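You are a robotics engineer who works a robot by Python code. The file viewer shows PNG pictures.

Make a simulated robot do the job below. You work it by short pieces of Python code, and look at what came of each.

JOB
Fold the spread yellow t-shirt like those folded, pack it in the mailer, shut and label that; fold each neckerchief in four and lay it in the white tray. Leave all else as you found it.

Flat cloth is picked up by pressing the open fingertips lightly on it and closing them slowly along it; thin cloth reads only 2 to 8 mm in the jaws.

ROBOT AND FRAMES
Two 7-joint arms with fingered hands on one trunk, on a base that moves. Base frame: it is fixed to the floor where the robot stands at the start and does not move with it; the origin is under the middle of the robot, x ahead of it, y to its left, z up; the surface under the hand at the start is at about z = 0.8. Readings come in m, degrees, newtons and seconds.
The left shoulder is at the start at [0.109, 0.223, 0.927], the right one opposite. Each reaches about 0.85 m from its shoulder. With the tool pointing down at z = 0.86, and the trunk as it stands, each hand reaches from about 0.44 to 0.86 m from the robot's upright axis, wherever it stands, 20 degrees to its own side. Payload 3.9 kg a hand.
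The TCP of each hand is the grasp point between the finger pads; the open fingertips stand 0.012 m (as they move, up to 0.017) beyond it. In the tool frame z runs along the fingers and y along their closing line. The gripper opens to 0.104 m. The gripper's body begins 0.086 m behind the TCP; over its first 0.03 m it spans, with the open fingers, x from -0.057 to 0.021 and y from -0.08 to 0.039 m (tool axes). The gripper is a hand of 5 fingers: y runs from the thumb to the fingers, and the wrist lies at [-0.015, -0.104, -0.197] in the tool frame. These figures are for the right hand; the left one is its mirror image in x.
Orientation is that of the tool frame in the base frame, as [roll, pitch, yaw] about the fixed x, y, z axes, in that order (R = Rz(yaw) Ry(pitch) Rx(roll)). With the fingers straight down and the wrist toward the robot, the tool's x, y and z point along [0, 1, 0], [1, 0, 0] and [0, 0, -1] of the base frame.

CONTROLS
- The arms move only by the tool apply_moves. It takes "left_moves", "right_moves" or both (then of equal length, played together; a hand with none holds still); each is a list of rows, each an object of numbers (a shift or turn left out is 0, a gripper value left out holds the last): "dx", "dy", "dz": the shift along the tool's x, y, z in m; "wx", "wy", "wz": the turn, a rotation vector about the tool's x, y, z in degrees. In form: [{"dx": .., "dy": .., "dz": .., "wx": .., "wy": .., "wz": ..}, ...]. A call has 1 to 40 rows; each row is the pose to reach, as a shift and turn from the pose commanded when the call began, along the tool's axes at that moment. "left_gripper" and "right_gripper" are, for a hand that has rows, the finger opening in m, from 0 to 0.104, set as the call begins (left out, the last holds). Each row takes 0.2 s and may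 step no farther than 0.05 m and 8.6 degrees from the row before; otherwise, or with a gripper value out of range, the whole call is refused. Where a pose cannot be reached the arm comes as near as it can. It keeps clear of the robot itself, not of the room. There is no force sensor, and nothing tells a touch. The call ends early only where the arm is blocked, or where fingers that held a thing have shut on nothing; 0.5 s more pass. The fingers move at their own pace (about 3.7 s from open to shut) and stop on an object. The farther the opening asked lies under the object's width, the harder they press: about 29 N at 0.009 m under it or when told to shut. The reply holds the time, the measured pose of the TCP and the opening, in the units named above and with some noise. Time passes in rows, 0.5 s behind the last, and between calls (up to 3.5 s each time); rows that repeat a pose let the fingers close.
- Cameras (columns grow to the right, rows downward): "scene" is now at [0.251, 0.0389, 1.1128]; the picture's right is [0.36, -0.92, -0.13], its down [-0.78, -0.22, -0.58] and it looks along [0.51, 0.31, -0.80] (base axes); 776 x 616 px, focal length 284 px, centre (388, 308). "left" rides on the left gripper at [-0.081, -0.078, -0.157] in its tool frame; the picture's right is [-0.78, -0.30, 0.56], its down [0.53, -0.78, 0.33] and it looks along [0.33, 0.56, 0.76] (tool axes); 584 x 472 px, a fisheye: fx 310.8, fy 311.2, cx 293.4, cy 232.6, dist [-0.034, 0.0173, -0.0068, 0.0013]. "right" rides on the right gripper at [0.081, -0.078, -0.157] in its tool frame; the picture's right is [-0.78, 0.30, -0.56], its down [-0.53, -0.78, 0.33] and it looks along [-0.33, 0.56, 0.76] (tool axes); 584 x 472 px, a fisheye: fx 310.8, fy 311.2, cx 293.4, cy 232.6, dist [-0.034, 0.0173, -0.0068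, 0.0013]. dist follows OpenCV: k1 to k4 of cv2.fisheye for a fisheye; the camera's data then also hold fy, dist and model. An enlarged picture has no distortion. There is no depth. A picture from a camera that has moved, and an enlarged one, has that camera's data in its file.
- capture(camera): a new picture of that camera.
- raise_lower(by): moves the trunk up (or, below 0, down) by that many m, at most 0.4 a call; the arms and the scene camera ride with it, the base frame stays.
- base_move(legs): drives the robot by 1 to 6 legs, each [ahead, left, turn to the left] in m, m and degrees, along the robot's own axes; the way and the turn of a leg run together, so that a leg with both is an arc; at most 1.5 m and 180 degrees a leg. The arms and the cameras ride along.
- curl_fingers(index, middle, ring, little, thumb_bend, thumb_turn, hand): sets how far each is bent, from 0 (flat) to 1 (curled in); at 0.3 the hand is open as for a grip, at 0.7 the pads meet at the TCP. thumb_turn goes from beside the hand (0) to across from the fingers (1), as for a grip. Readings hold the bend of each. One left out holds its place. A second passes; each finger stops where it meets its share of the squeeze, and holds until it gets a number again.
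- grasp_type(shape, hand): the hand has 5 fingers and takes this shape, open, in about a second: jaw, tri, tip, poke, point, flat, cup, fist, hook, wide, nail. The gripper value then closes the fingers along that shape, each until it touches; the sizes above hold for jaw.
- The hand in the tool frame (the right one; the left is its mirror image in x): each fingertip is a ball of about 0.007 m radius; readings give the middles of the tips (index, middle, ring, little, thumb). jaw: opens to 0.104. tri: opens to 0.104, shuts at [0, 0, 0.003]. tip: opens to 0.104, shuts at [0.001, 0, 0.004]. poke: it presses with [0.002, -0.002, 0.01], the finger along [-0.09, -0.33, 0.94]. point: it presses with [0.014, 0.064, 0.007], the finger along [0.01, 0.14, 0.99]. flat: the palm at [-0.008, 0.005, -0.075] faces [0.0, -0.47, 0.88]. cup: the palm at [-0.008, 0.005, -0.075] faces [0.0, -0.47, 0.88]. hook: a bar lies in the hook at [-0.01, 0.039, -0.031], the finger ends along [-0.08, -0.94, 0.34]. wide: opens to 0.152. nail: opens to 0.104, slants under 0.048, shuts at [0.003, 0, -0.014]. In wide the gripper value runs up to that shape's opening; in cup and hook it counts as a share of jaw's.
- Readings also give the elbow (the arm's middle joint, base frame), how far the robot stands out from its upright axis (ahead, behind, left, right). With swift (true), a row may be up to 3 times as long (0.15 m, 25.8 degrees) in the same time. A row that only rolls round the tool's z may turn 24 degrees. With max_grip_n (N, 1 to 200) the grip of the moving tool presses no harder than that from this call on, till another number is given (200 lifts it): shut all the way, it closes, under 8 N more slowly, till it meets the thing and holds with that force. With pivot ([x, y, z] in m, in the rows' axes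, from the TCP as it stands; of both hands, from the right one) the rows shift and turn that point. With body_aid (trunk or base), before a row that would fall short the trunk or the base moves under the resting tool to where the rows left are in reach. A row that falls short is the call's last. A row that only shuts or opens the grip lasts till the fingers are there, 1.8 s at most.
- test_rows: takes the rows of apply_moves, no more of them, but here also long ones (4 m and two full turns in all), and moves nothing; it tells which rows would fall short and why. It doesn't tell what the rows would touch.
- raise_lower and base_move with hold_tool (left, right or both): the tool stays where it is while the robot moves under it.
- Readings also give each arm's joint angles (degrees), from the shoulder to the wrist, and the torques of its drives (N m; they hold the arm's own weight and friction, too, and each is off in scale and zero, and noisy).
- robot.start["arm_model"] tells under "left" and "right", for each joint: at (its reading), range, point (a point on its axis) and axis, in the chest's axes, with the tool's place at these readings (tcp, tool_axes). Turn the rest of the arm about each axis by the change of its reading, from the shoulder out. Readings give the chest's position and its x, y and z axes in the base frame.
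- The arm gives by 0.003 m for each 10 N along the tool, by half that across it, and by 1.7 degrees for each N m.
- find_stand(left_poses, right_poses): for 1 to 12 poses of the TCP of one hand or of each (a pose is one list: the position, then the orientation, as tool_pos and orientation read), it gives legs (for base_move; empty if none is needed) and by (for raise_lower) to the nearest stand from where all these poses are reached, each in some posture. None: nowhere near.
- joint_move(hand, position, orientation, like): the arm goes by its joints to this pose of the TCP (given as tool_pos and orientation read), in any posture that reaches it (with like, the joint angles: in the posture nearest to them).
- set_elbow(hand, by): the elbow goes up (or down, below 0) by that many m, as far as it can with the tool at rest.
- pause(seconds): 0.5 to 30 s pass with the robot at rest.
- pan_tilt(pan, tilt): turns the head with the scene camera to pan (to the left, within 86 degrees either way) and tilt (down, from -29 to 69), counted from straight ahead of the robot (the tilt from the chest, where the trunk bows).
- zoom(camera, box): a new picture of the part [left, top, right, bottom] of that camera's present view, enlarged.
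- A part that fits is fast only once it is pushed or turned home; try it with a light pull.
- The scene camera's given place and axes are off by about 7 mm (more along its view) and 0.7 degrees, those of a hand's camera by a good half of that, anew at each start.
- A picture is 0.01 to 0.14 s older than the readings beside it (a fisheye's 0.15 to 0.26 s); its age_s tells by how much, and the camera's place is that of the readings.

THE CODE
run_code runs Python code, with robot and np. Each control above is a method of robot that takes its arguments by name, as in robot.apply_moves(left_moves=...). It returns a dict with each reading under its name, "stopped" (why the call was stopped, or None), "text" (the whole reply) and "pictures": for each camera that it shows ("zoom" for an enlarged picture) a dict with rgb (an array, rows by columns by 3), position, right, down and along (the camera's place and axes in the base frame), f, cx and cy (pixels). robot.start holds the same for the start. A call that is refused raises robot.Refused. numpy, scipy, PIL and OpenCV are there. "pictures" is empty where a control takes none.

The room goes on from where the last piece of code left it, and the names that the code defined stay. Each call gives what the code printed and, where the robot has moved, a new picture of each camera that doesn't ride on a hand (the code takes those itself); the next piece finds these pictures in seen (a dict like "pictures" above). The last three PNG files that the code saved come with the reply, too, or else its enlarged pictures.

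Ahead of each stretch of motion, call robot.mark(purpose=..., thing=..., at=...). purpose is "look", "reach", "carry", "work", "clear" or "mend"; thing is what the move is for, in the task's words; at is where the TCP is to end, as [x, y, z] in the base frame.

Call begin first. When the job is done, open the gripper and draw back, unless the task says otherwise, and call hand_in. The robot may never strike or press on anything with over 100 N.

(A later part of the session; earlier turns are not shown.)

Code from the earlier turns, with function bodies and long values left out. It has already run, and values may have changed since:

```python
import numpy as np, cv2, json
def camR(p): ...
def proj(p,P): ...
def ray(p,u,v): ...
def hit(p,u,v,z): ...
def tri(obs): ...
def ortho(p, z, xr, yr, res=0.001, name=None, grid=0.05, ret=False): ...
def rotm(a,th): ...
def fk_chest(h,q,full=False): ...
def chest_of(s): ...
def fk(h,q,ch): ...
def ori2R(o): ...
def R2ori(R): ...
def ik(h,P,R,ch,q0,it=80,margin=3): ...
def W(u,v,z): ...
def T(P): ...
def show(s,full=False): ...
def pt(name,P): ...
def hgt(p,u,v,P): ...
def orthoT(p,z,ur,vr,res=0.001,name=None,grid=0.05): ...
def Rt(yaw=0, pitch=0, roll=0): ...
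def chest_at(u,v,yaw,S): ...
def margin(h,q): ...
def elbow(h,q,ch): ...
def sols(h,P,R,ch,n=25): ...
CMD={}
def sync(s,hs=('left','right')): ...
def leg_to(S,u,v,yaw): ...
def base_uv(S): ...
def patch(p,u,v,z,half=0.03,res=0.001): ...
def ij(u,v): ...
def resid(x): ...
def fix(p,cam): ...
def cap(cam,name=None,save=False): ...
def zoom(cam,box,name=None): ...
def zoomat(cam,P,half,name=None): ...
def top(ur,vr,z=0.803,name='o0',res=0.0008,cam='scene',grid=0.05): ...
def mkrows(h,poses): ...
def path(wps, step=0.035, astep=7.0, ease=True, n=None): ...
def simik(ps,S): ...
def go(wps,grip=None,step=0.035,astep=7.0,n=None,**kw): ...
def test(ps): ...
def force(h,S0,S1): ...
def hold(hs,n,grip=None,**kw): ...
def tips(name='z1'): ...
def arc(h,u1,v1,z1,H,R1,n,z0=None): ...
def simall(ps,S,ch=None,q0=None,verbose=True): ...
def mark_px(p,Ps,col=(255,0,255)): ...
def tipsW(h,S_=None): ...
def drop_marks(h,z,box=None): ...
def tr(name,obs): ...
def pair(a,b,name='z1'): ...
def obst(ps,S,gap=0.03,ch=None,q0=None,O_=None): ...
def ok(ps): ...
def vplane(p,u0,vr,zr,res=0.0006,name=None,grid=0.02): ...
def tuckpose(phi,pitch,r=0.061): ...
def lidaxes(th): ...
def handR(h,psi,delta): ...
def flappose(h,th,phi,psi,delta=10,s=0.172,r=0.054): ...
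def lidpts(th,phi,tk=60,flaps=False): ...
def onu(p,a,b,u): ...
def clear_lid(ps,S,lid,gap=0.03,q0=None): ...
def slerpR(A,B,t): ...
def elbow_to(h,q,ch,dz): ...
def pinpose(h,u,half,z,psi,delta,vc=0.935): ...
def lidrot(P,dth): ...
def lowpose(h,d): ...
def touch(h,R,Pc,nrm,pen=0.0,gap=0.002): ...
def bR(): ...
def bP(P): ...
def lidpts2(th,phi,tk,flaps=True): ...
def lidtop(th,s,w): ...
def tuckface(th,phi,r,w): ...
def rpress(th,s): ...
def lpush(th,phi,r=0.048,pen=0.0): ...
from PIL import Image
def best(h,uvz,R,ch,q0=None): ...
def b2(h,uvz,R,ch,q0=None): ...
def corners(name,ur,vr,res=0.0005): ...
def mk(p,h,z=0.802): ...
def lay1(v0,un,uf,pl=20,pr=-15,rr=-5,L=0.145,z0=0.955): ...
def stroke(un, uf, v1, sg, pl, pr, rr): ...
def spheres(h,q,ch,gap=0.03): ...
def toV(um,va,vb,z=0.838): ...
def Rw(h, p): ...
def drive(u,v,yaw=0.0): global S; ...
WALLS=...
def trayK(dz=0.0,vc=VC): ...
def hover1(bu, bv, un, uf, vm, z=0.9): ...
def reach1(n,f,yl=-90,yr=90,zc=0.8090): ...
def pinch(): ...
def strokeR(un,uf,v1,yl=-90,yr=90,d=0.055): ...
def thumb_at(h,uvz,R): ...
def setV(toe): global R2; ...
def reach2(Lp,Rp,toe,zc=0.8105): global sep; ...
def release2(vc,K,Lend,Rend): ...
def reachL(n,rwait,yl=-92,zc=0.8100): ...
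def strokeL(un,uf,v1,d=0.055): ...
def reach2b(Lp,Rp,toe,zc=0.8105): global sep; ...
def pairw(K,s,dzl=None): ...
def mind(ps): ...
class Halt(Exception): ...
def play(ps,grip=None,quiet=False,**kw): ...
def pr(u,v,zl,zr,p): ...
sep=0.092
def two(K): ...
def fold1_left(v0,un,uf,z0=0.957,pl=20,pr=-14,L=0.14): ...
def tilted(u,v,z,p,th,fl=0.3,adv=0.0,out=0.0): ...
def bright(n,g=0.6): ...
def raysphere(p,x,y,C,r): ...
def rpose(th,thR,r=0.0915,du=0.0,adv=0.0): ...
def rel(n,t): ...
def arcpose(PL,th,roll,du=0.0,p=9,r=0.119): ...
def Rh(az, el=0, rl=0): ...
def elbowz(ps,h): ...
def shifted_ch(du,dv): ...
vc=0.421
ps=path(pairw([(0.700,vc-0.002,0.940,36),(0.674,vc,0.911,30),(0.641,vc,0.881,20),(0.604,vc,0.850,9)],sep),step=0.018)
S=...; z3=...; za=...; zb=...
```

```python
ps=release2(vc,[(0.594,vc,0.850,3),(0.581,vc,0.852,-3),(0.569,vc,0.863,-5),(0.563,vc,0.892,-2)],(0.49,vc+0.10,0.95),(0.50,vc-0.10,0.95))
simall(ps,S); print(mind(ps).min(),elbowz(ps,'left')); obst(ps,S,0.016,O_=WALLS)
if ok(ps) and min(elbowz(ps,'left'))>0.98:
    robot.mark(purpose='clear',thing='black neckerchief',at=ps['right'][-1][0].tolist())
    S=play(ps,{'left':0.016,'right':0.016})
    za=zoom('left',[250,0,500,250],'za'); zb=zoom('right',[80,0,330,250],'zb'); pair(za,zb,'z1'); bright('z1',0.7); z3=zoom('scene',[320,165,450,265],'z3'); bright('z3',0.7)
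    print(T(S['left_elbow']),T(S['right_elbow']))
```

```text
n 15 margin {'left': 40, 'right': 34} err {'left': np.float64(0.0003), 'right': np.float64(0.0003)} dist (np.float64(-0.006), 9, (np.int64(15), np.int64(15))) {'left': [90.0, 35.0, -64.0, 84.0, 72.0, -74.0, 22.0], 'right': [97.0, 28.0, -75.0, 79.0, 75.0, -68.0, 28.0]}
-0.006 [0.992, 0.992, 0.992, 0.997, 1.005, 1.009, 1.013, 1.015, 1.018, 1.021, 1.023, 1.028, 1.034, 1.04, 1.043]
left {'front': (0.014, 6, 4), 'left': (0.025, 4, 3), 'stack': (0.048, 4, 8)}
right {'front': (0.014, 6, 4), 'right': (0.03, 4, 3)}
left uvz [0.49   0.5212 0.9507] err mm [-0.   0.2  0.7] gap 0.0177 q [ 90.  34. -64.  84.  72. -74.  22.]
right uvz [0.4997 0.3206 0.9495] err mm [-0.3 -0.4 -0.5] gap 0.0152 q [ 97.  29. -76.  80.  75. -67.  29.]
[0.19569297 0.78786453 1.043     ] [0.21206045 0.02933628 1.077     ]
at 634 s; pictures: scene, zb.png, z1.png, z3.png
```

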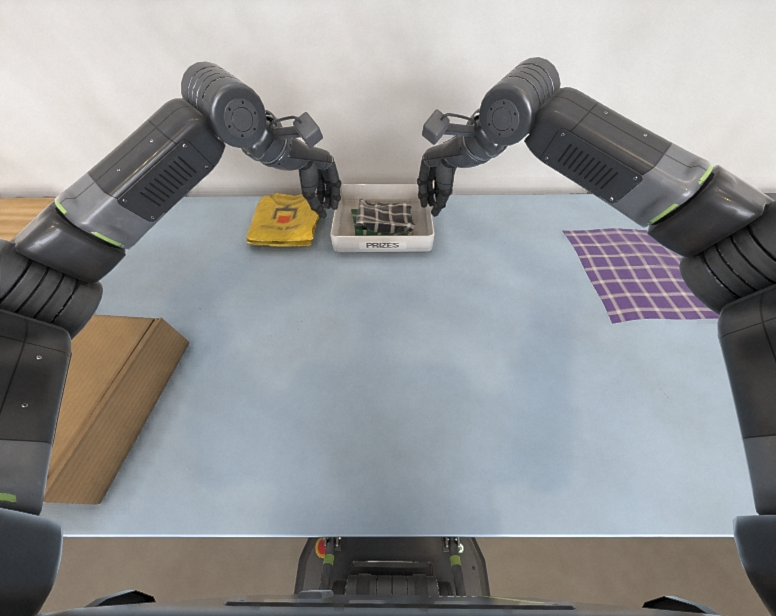

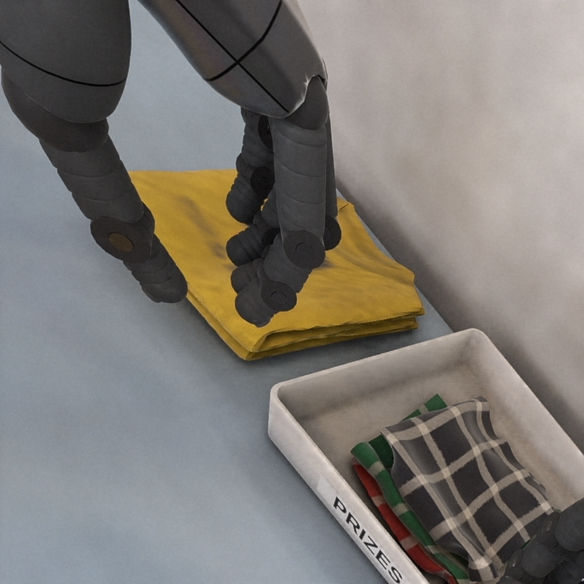

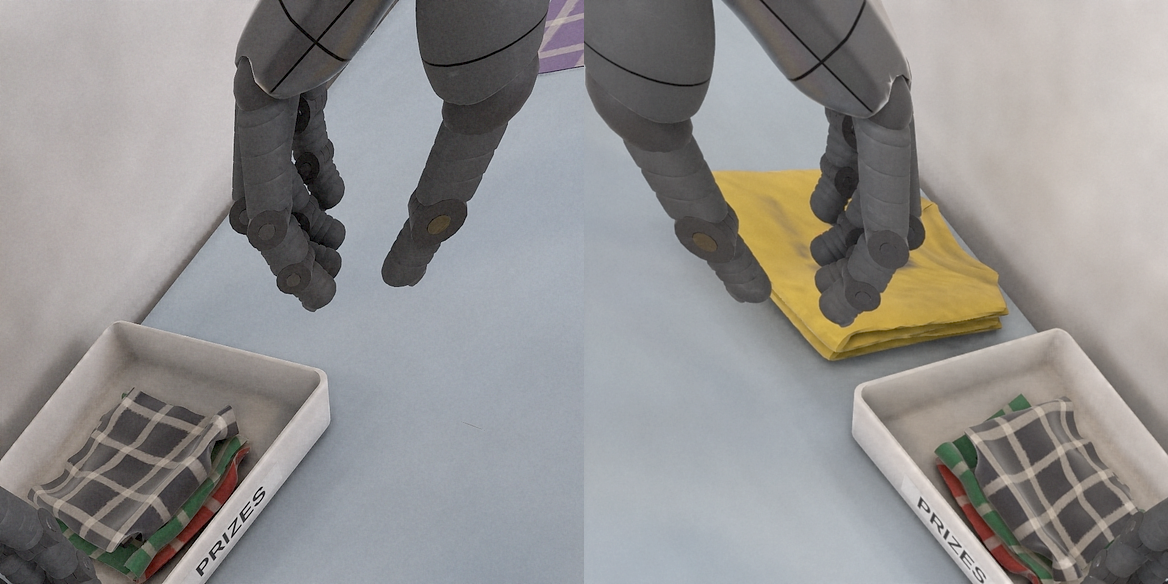

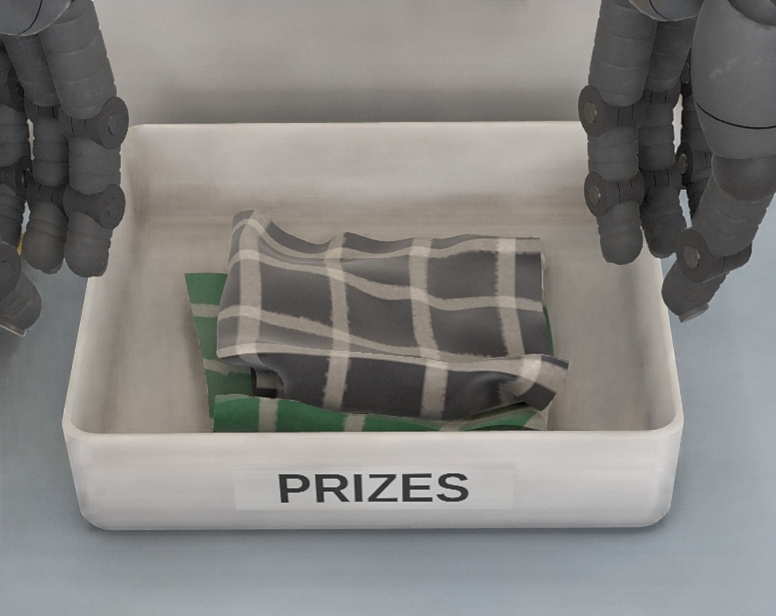

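```python
za=zoom('left',[245,140,385,280],'za'); zb=zoom('right',[200,140,340,280],'zb'); pair(za,zb,'z1'); bright('z1',0.7)
```

```text
at 634 s; pictures: za.png, zb.png, z1.png
```

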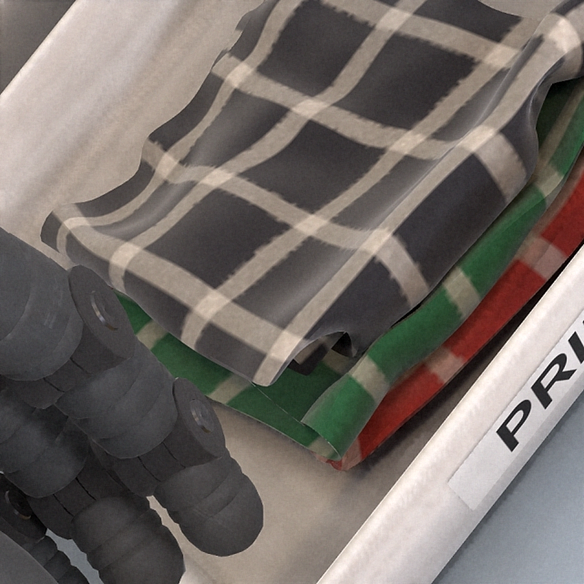

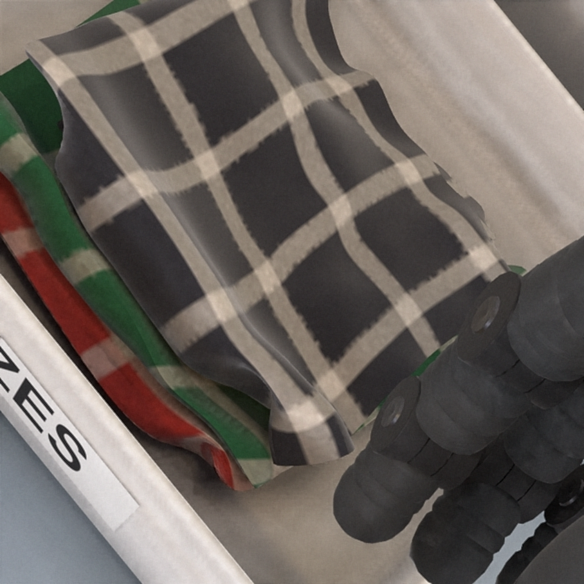

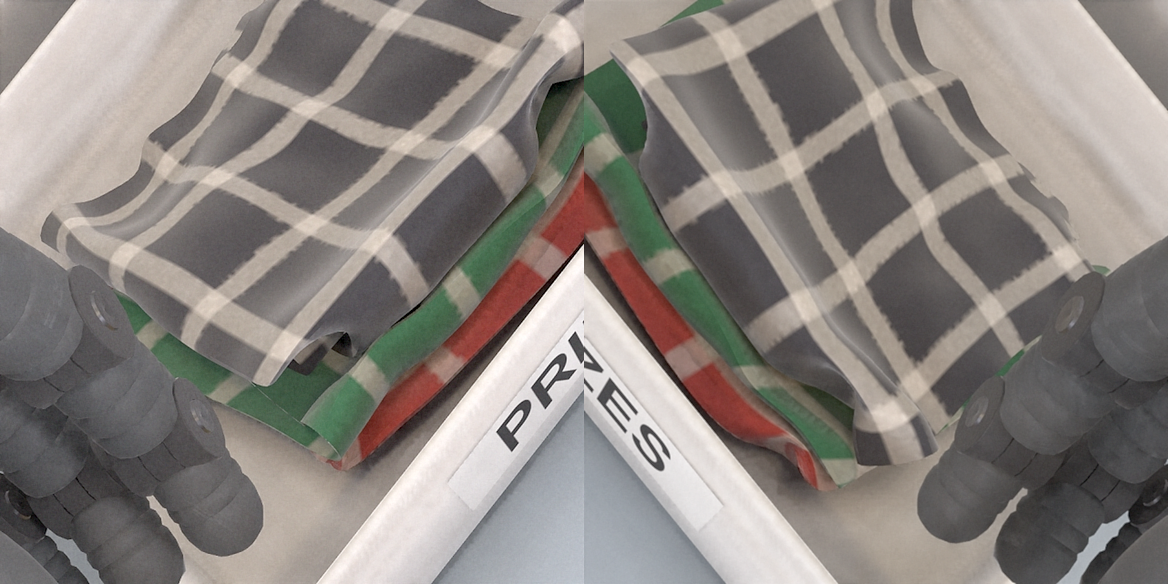

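```python
tr('ridge 2',[(za,378,243),(zb,138,185),(z3,340,354)])
tr('ridge 3',[(za,480,141),(zb,220,308),(z3,434,362)])
tr('near-left',[(za,262,385),(zb,28,47),(z3,218,355)])
tr('x 2,1',[(za,313,227),(zb,205,166),(z3,341,335)])
tr('x 3,1',[(za,410,143),(zb,267,279),(z3,428,350)])
tr('x 2,2',[(za,215,178),(zb,293,105),(z3,335,275)])
tr('x 3,2',[(za,310,109),(zb,343,210),(z3,419,293)])
tr('x 3,3',[(za,238,72),(zb,408,172),(z3,420,253)])
tr('far-left',[(za,50,212),(z3,238,212)])
tr('near-right',[(zb,352,448),(z3,568,360)])
```

```text
ridge 2 [0.5817 0.4319 0.8456] [0.0008 0.0004 0.0008]
ridge 3 [0.5789 0.3931 0.8431] [0.0012 0.0014 0.0014]
near-left [0.5836 0.4811 0.8436] [0.0008 0.0007 0.0008]
x 2,1 [0.6167 0.4332 0.8282] [0.0012 0.0006 0.0011]
x 3,1 [0.6111 0.3957 0.8245] [0.0012 0.0013 0.0014]
x 2,2 [0.6596 0.4367 0.8284] [0.0004 0.0004 0.0005]
x 3,2 [0.6514 0.4003 0.8242] [0.0015 0.0006 0.0012]
x 3,3 [0.69   0.3998 0.8193] [0.0002 0.0003 0.0001]
far-left [0.6971 0.4793 0.8375] [0.0023 0.0023]
near-right [0.5853 0.3397 0.8406] [0.0001 0.0001]
at 634 s; pictures: none, as the robot has not moved
```

```python
robot.mark(purpose='reach',thing='purple neckerchief',at=W(0.435,0.055,0.95).tolist())
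drive(-0.19,-0.07)
print(S['stands out'],T(S['left_elbow']),T(S['right_elbow']))
top((0.25,0.70),(-0.40,0.02),0.802,'o0',0.0007)
```

```text
None [-0.18 -0.08  0.8 ] 0.8 637.2
left [0.4395 0.0593 0.9498] 0.0177
right [ 0.4524 -0.1408  0.9497] 0.0152
[0.7, 0.42, 0.47, 0.44] [0.14088375 0.32086137 1.043     ] [ 0.16867041 -0.43632059  1.077     ]
at 637 s; pictures: scene, o0.png
```

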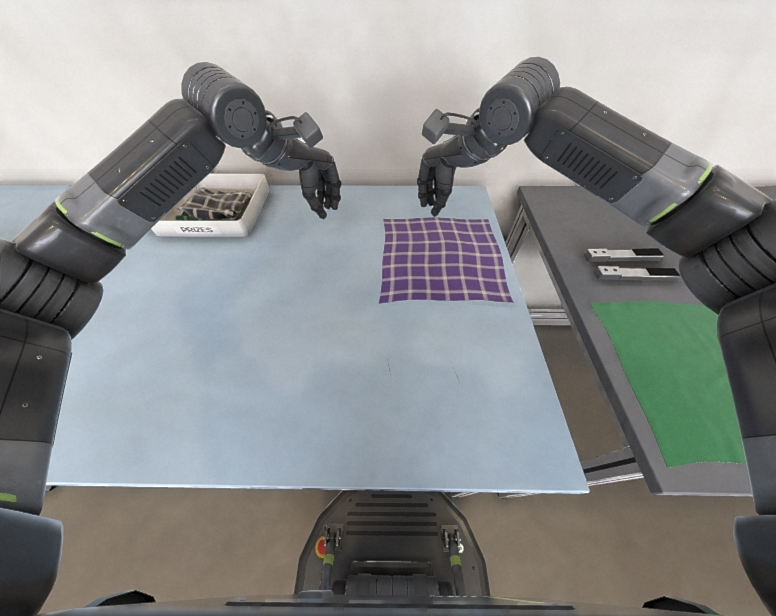

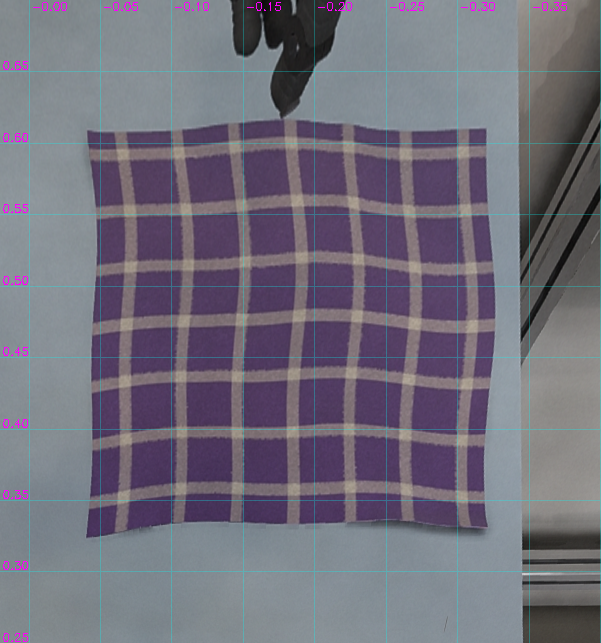

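```python
npp=(0.351,-0.186)
ps=path({'left':[(W(0.385,-0.06,0.915),Rt(-62,0,-2)),(W(0.354,-0.17,0.862),Rt(-87,0,0)),(W(*npp,0.832),Rt(-90,0,0)),(W(*npp,0.8100),Rt(-90,0,0))],
         'right':[(W(0.475,-0.19,0.945),Rt(48,0,0)),(W(0.485,-0.215,0.935),Rt(66,0,-5)),(W(0.485,-0.215,0.93),Rt(71,0,-6)),(W(0.485,-0.215,0.928),Rt(73,0,-6))]},step=0.034,astep=6.5)
simall(ps,S); print(mind(ps),min(elbowz(ps,'right')),min(elbowz(ps,'left'))); obst(ps,S,0.045,O_=WALLS)
if ok(ps) and mind(ps).min()>0.0 and min(elbowz(ps,'right')+elbowz(ps,'left'))>0.92:
    robot.mark(purpose='reach',thing='purple neckerchief',at=W(*npp,0.81).tolist())
    S=play(ps,{'left':0.045,'right':0.045})
    print(np.round(T(tipsW('left')),4))
    a=cap('left','hl'); b=cap('right','hr'); Image.fromarray(np.hstack([mk(a,'left'),b['rgb']])).save('z2.png')
    top((0.25,0.70),(-0.40,0.02),0.802,'o0',0.0007)
```

```text
n 13 margin {'left': 27, 'right': 41} err {'left': np.float64(0.0002), 'right': np.float64(0.0002)} dist (np.float64(0.061), 8, (np.int64(11), np.int64(7))) {'left': [79.0, 4.0, -70.0, 65.0, 87.0, -68.0, -38.0], 'right': [94.0, 27.0, -68.0, 55.0, 98.0, -74.0, -49.0]}
[0.1   0.109 0.117 0.111 0.102 0.096 0.081 0.068 0.061 0.064 0.063 0.067
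 0.072] 1.059 0.974
left {}
right {}
left uvz [ 0.3505 -0.189   0.8125] err mm [-0.5 -3.   2.5] gap 0.0443 q [ 79.   4. -68.  65.  86. -69. -38.]
right uvz [ 0.4845 -0.2163  0.9286] err mm [-0.5 -1.3  0.6] gap 0.0428 q [ 94.  27. -68.  55.  99. -74. -49.]
[[ 0.3443 -0.2181  0.8089]
 [ 0.3624 -0.2189  0.8083]
 [ 0.377  -0.2196  0.8126]
 [ 0.3936 -0.2207  0.8246]
 [ 0.3508 -0.1574  0.8093]]
at 641 s; pictures: scene, z2.png, o0.png
```

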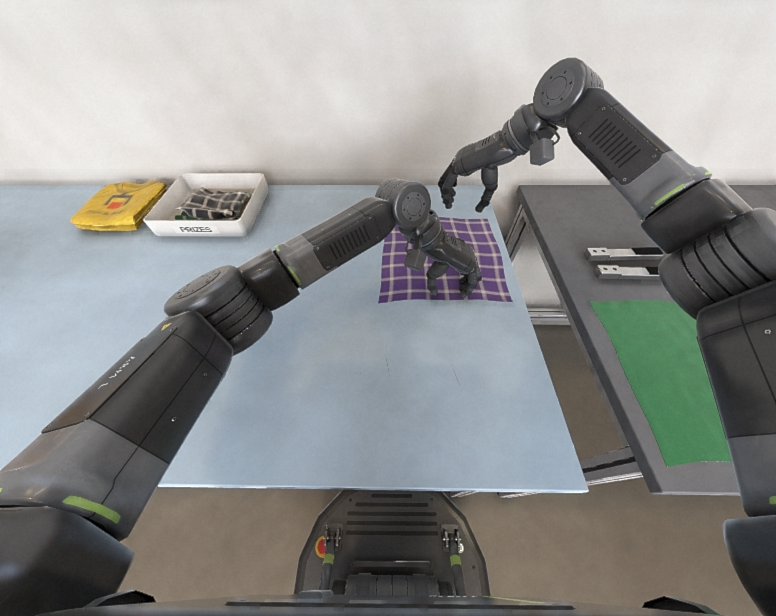

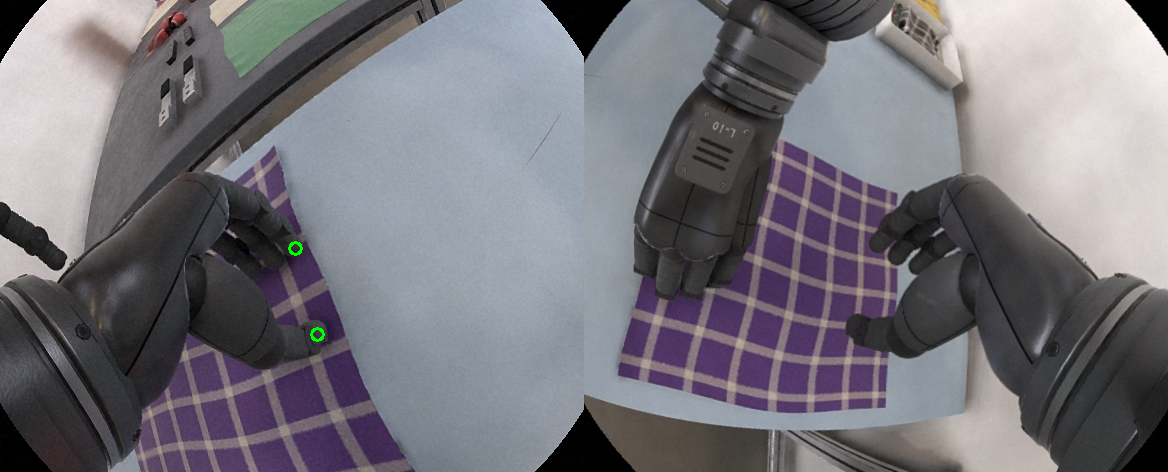

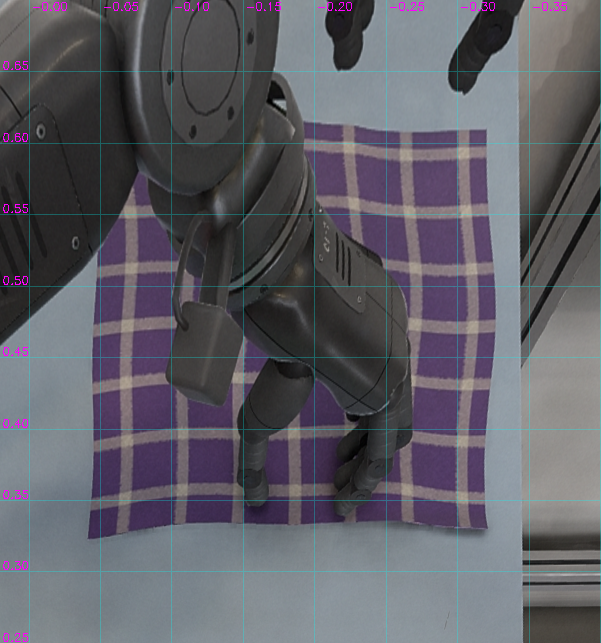

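```python
robot.mark(purpose='work',thing='purple neckerchief',at=W(*npp,0.81).tolist())
S=hold(['left'],1,{'left':0.0},max_grip_n=6)
print(S['clock'],S['left_fingertips'])
za=zoom('left',[200,190,400,390],'za')
top((0.25,0.70),(-0.40,0.02),0.802,'o0',0.0007)
```

```text
left uvz [ 0.3503 -0.1884  0.8125] err mm [-0.7 -2.4  2.5] gap 0.0 q [ 79.   4. -69.  65.  86. -69. -37.]
643.4 [[-0.0061, 0.002, 0.0042], [0.0111, 0.0023, 0.0047], [0.0281, -0.0005, 0.0003], [0.0428, 0.0007, -0.012], [0.0002, -0.0123, 0.0043]]
at 643 s; pictures: scene, za.png, o0.png
```

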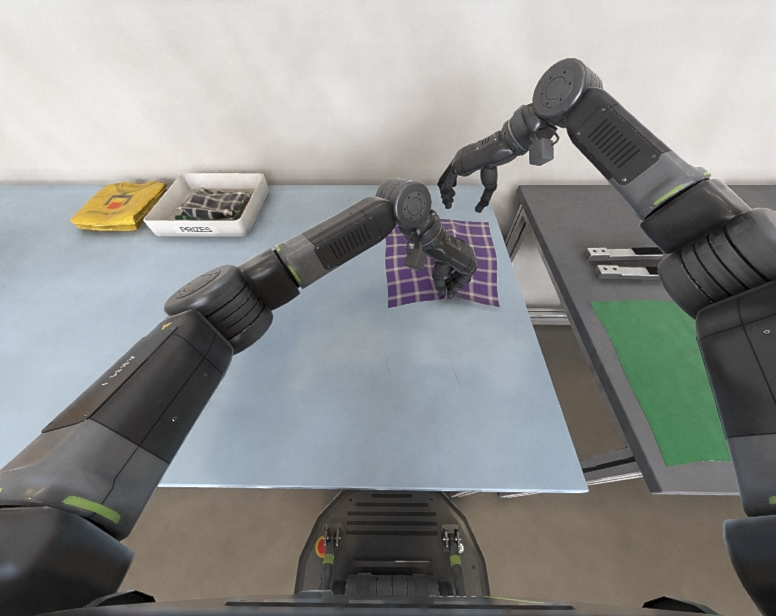

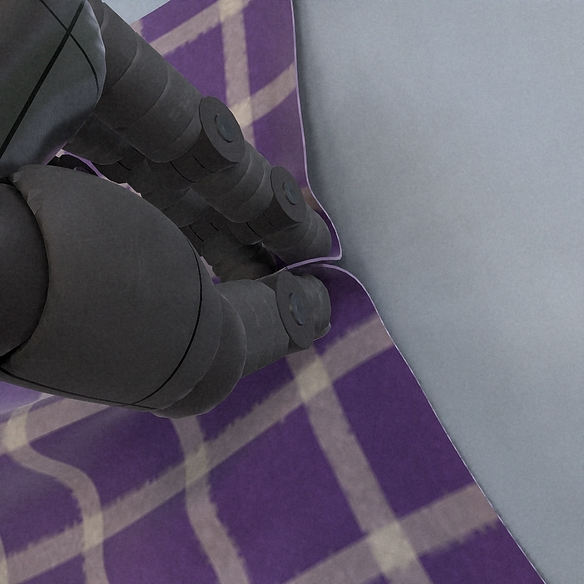

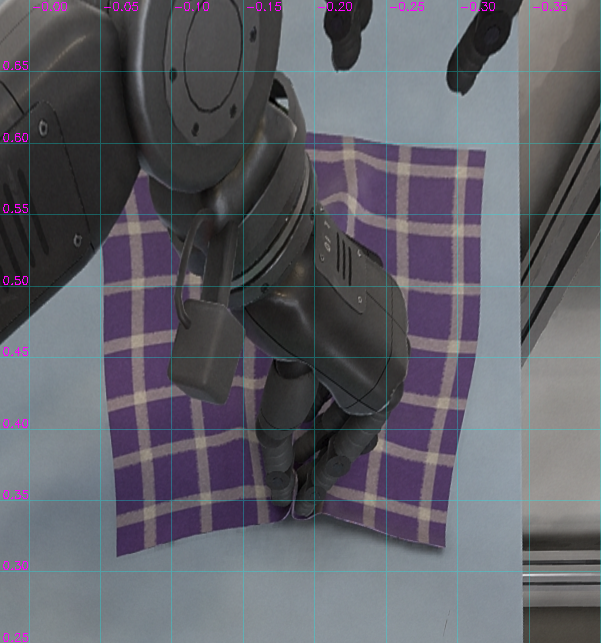

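```python
ps=path({'left':[(W(0.335,-0.186,0.819),Rt(-90,0,0)),(W(0.26,-0.180,0.820),Rt(-90,0,0)),(W(0.200,-0.176,0.818),Rt(-90,0,0))],
         'right':[(W(0.483,-0.213,0.925),Rt(74,0,-5)),(W(0.458,-0.195,0.895),Rt(82,0,-2)),(W(0.436,-0.183,0.862),Rt(87,0,0))]},step=0.022)
simall(ps,S); print(mind(ps).min(),min(elbowz(ps,'right')),min(elbowz(ps,'left')))
if ok(ps) and mind(ps).min()>0.0 and min(elbowz(ps,'right')+elbowz(ps,'left'))>0.92:
    robot.mark(purpose='work',thing='purple neckerchief',at=ps['left'][-1][0].tolist())
    S=play(ps,{'left':0.0},max_grip_n=11)
    top((0.12,0.57),(-0.40,0.02),0.802,'o0',0.0007)
    b=cap('right','hr'); orthoT(b,0.802,(0.12,0.57),(-0.40,0.02),0.0007,'o1'); Image.fromarray(b['rgb']).save('z2.png')
```

```text
n 8 margin {'left': 28, 'right': 37} err {'left': np.float64(0.0001), 'right': np.float64(0.0002)} dist (np.float64(0.077), 0, (np.int64(11), np.int64(4))) {'left': [73.0, 16.0, -73.0, 106.0, 74.0, -68.0, -8.0], 'right': [87.0, 25.0, -68.0, 57.0, 103.0, -78.0, -58.0]}
0.077 1.021 0.946
left uvz [ 0.1999 -0.1779  0.8174] err mm [-0.1 -1.9 -0.6] gap 0.0 q [ 75.  15. -75. 105.  74. -67.  -7.]
right uvz [ 0.4356 -0.1838  0.8622] err mm [-0.4 -0.8  0.2] gap 0.0428 q [ 86.  25. -67.  57. 103. -79. -59.]
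at 646 s; pictures: scene, o0.png, o1.png, z2.png
```

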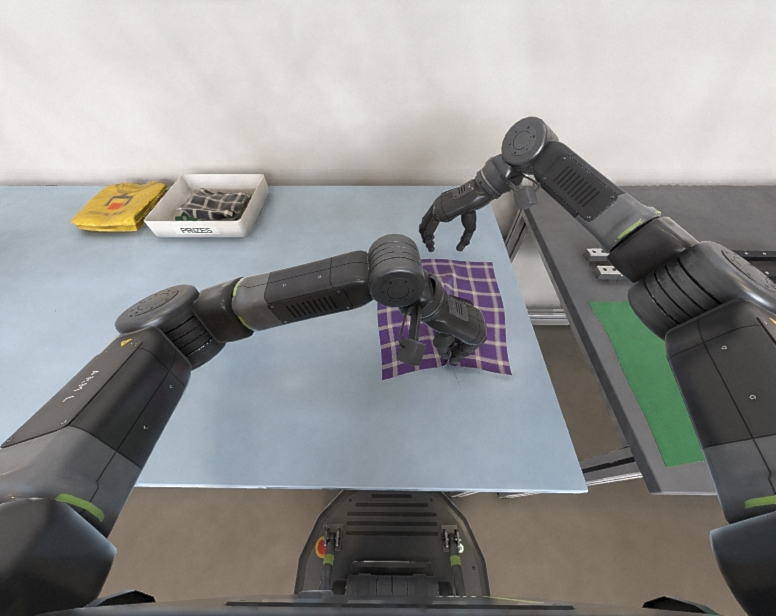

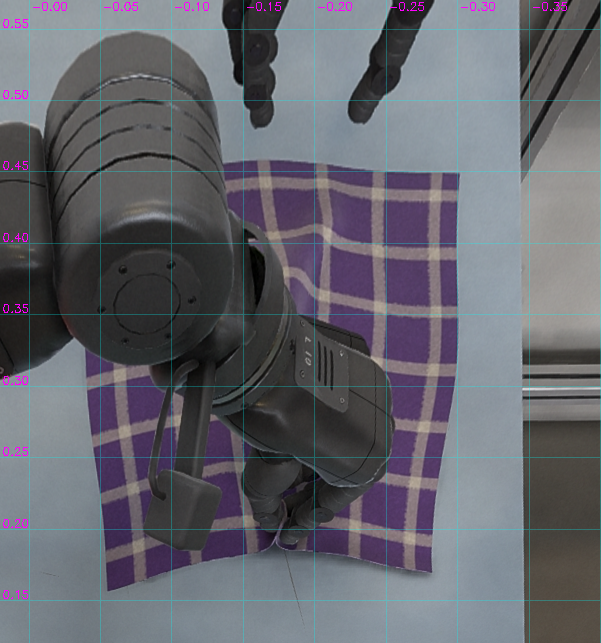

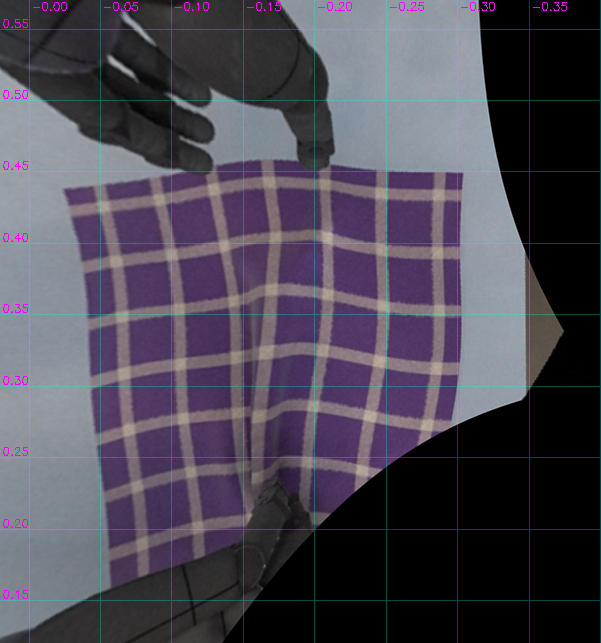

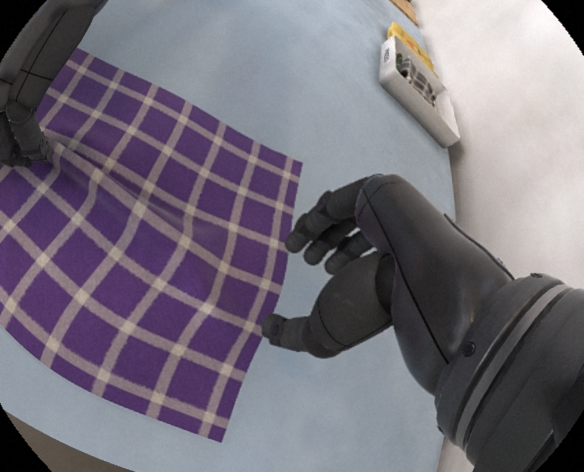

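```python
fp=(0.433,-0.1695)
ps=path({'right':[(W(fp[0],fp[1]-0.001,0.832),Rt(90,0,0)),(W(fp[0],fp[1],0.8100),Rt(90,0,0))]},step=0.018)
simall(ps,S)
if ok(ps):
    robot.mark(purpose='reach',thing='purple neckerchief',at=W(*fp,0.81).tolist())
    S=play(ps)
    print(np.round(T(tipsW('right')),4))
    robot.mark(purpose='work',thing='purple neckerchief',at=W(*fp,0.81).tolist())
    S=hold(['right'],1,{'right':0.0},max_grip_n=6)
    tips('z1'); top((0.12,0.57),(-0.40,0.02),0.802,'o0',0.0007)
    b=cap('right','hr'); orthoT(b,0.802,(0.12,0.57),(-0.40,0.02),0.0007,'o1')
```

```text
n 5 margin {'right': 37} err {'right': np.float64(0.0002)} dist (np.float64(0.097), 4, (np.int64(11), np.int64(15))) {'right': [82.0, 22.0, -68.0, 54.0, 102.0, -76.0, -64.0]}
right uvz [ 0.4329 -0.1695  0.8125] err mm [-0.1  0.   2.5] gap 0.0431 q [ 82.  23. -67.  55. 101. -76. -64.]
[[ 0.4267 -0.1397  0.8094]
 [ 0.4441 -0.1393  0.8086]
 [ 0.4607 -0.139   0.8125]
 [ 0.4759 -0.1383  0.8253]
 [ 0.4327 -0.2007  0.8092]]
right uvz [ 0.4332 -0.1694  0.8133] err mm [0.2 0.1 3.3] gap 0.0 q [ 82.  22. -67.  55. 101. -76. -64.]
at 650 s; pictures: scene, z1.png, o0.png, o1.png
```

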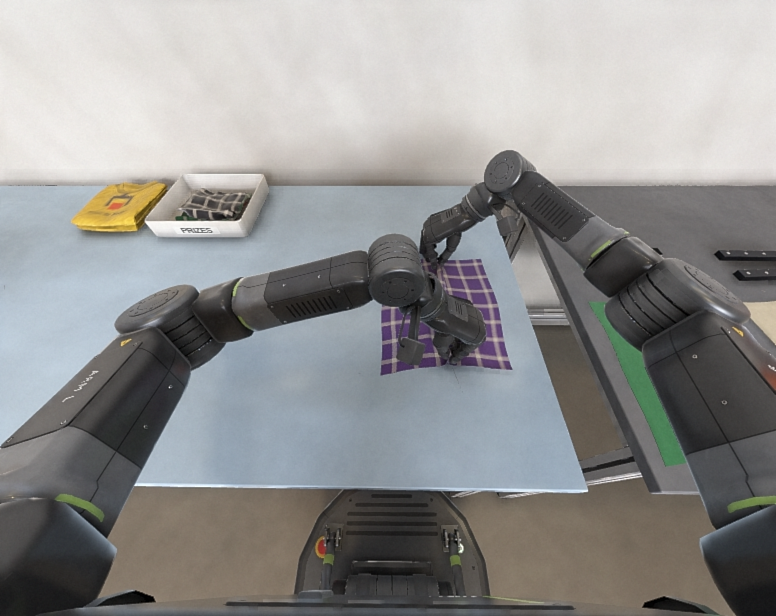

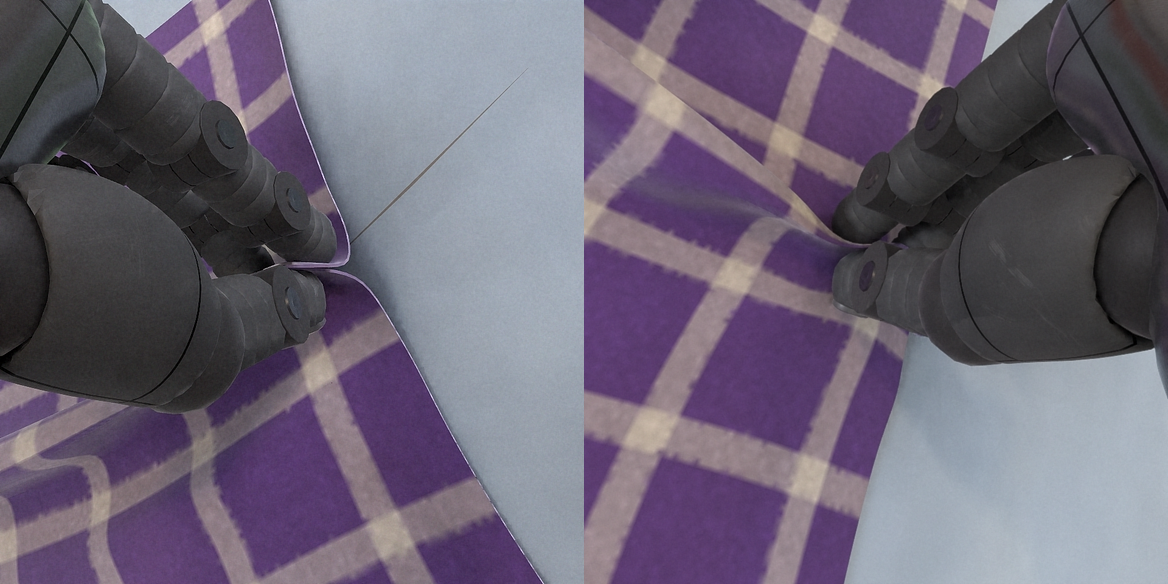

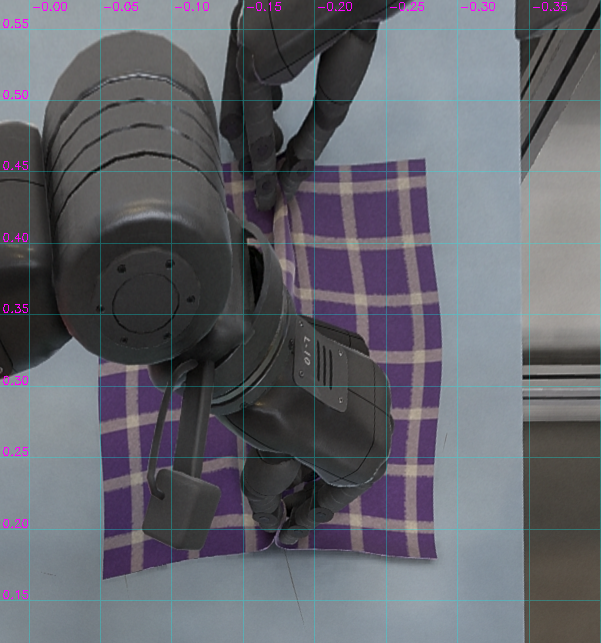

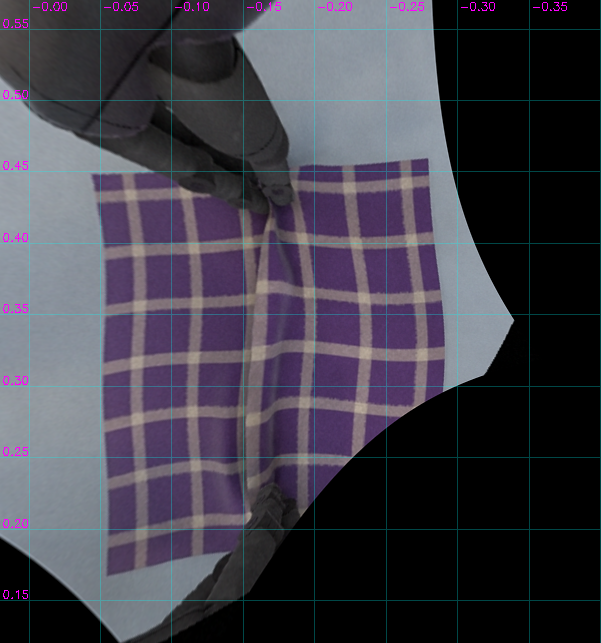

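```python
un,uf,v0=0.198,0.435,-0.172
ps=path({'left':[(W(0.200,-0.176,0.845),Rt(-90,0,0)),(W(un,v0,0.957),Rt(-90,0,0))],
         'right':[(W(0.434,-0.170,0.842),Rt(90,0,0)),(W(uf,v0,0.957),Rt(90,0,0))]},step=0.022)
old=dict(CMD)
for h in ps: CMD[h]=ps[h][-1]
p2=lay1(v0,un,uf,pl=20,pr=-14,rr=0,L=0.14); CMD.update(old)
al={h:ps[h]+p2[h] for h in ps}
simall(al,S); print(mind(al).min(),min(elbowz(al,'right')),elbowz(al,'left'))
if ok(al):
    robot.mark(purpose='work',thing='purple neckerchief',at=W(uf,v0,0.957).tolist())
    S=play(ps,{'left':0.0,'right':0.0},max_grip_n=11)
    a=cap('left','hl'); b=cap('right','hr'); pair(a,b,'z2'); zoom('scene',[370,150,570,400],'z3'); print(T(S['left_elbow']))
```

```text
n 18 margin {'left': 26, 'right': 17} err {'left': np.float64(0.0002), 'right': np.float64(0.0002)} dist (np.float64(0.099), 0, (np.int64(11), np.int64(15))) {'left': [54.0, 47.0, -56.0, 117.0, 98.0, -54.0, -41.0], 'right': [91.0, -6.0, -76.0, 30.0, 93.0, -78.0, -56.0]}
0.099 1.0 [0.958, 0.967, 0.978, 0.988, 1.0, 1.012, 1.024, 1.03, 1.02, 1.002, 0.984, 0.968, 0.954, 0.942, 0.932, 0.926, 0.923, 0.922]
left uvz [ 0.1975 -0.1736  0.957 ] err mm [-0.5 -1.6  0. ] gap 0.0 q [ 88.  13. -64. 105.  87. -78.  -1.]
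right uvz [ 0.4347 -0.173   0.9572] err mm [-0.3 -1.   0.2] gap 0.0 q [ 96.  22. -66.  53. 106. -87. -57.]
[0.18347386 0.20540106 1.03      ]
at 653 s; pictures: scene, z2.png, z3.png
```

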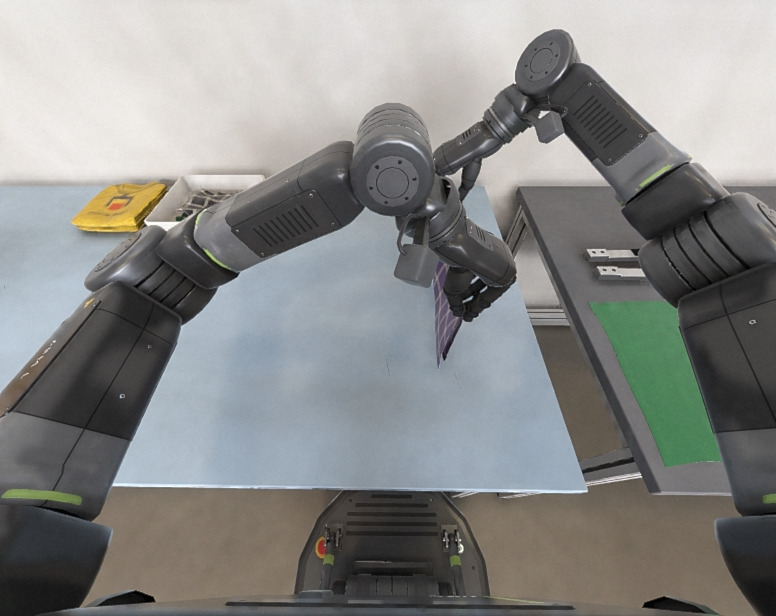

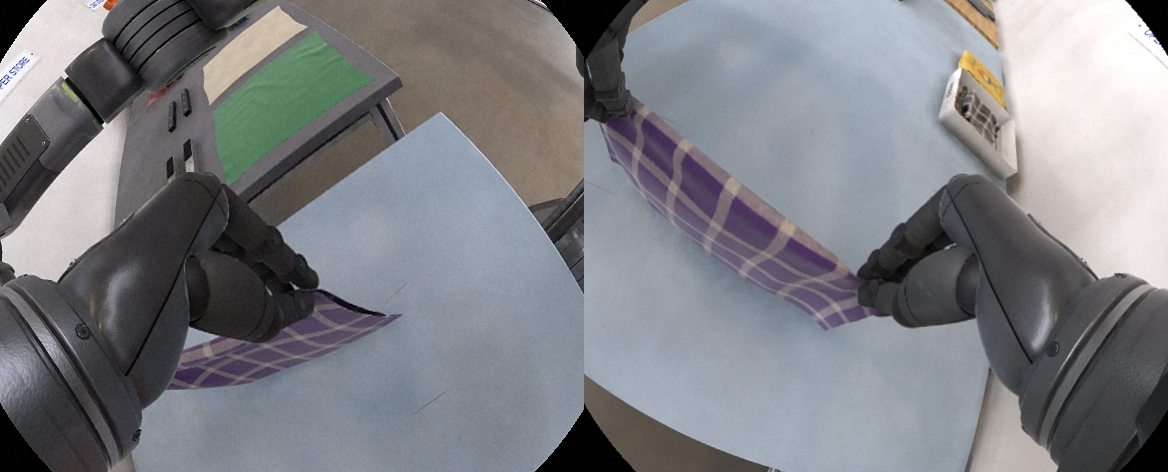

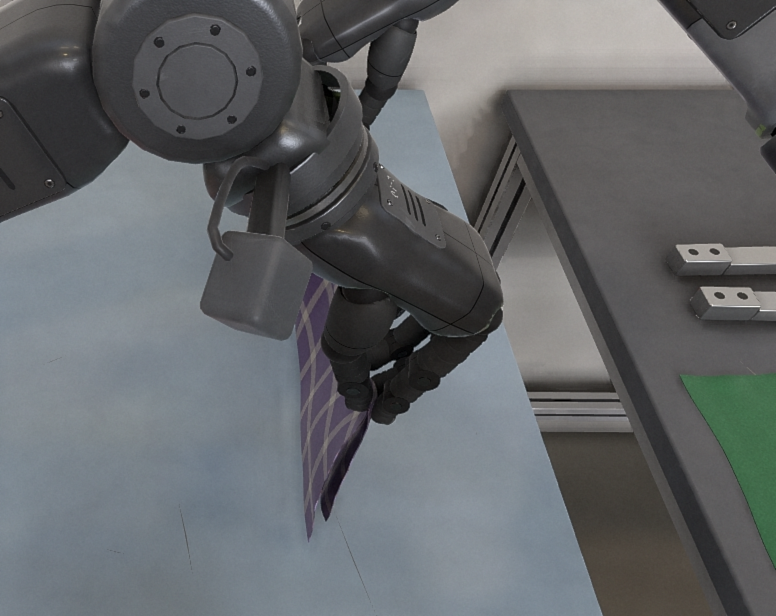

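```python
p2=lay1(v0,un,uf,pl=18,pr=-14,rr=0,L=0.14)
if ok(p2) and min(elbowz(p2,'left'))>0.905:
    robot.mark(purpose='work',thing='purple neckerchief',at=p2['right'][-1][0].tolist())
    S=play(p2)
    top((0.12,0.52),(-0.26,0.08),0.805,'o0',0.0006); a=cap('left','hl'); b=cap('right','hr'); pair(a,b,'z2'); print(T(S['left_elbow']))
```

```text
left uvz [ 0.1979 -0.0332  0.8207] err mm [-0.1 -1.2 -0.3] gap 0.0 q [ 56.  46. -58. 118.  95. -55. -37.]
right uvz [ 0.4348 -0.0328  0.8213] err mm [-0.2 -0.8  0.3] gap 0.0 q [ 92.  -3. -82.  34.  99. -76. -55.]
[0.04666449 0.37419738 0.924     ]
at 657 s; pictures: scene, o0.png, z2.png
```

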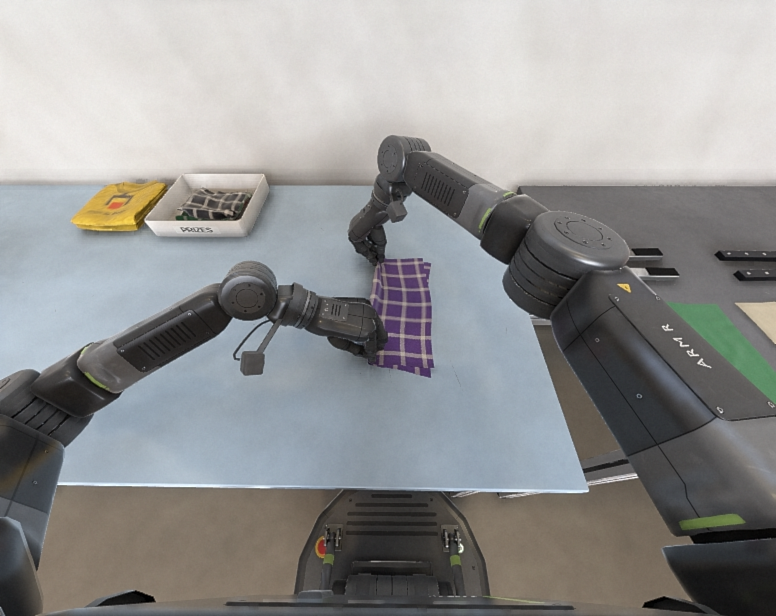

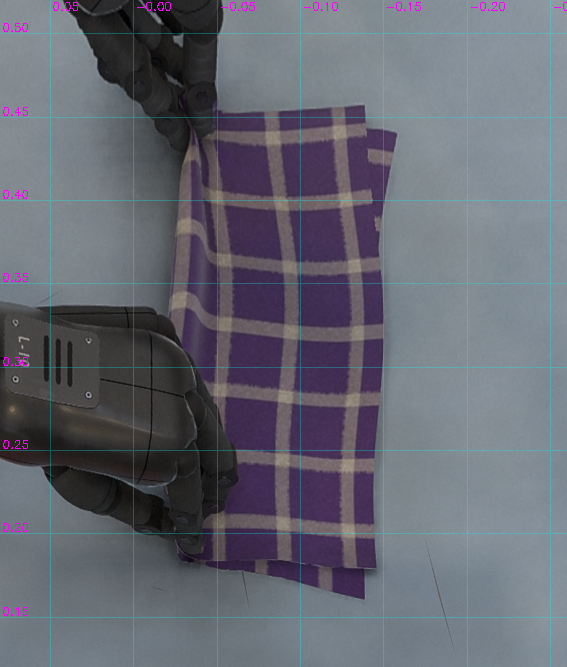

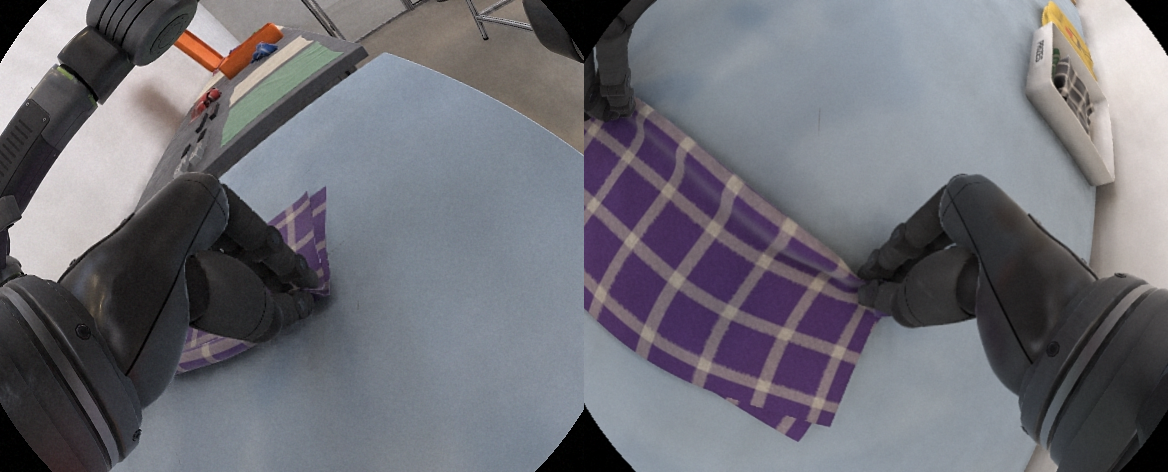

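```python
v1=v0+0.14
ps=path({'left':[(W(un,v1+0.022,0.8200),Rt(-90,5,0)),(W(un,v1+0.048,0.824),Rt(-90,0,0)),(W(un+0.02,v1+0.068,0.868),Rt(-78,0,0))],
         'right':[(W(uf-0.002,v1+0.025,0.8200),Rt(90,0,0)),(W(uf-0.005,v1+0.048,0.824),Rt(88,5,0)),(W(uf-0.02,v1+0.036,0.868),Rt(80,5,0))]},step=0.018)
ps={h:[CMD[h]]*3+ps[h] for h in ps}
simall(ps,S); print(mind(ps).min(),min(elbowz(ps,'left')))
if ok(ps) and min(elbowz(ps,'left'))>0.905:
    robot.mark(purpose='clear',thing='purple neckerchief',at=ps['right'][-1][0].tolist())
    S=play(ps,{'left':0.024,'right':0.024},max_grip_n=11)
    top((0.12,0.52),(-0.26,0.08),0.805,'o0',0.0006); b=cap('right','hr'); orthoT(b,0.805,(0.12,0.52),(-0.26,0.08),0.0006,'o1')
```

```text
n 11 margin {'left': 23, 'right': 18} err {'left': np.float64(0.0002), 'right': np.float64(0.0003)} dist (np.float64(0.09), 10, (np.int64(11), np.int64(15))) {'left': [70.0, 51.0, -58.0, 121.0, 89.0, -71.0, -15.0], 'right': [89.0, 10.0, -77.0, 59.0, 100.0, -60.0, -36.0]}
0.09 0.924
left uvz [0.2175 0.0349 0.8681] err mm [-0.5 -1.1  0.1] gap 0.0239 q [ 70.  50. -58. 121.  89. -72. -15.]
right uvz [0.4142 0.0031 0.8674] err mm [-0.8 -0.9 -0.6] gap 0.0248 q [ 89.  10. -76.  60.  99. -61. -36.]
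at 660 s; pictures: scene, o0.png, o1.png
```

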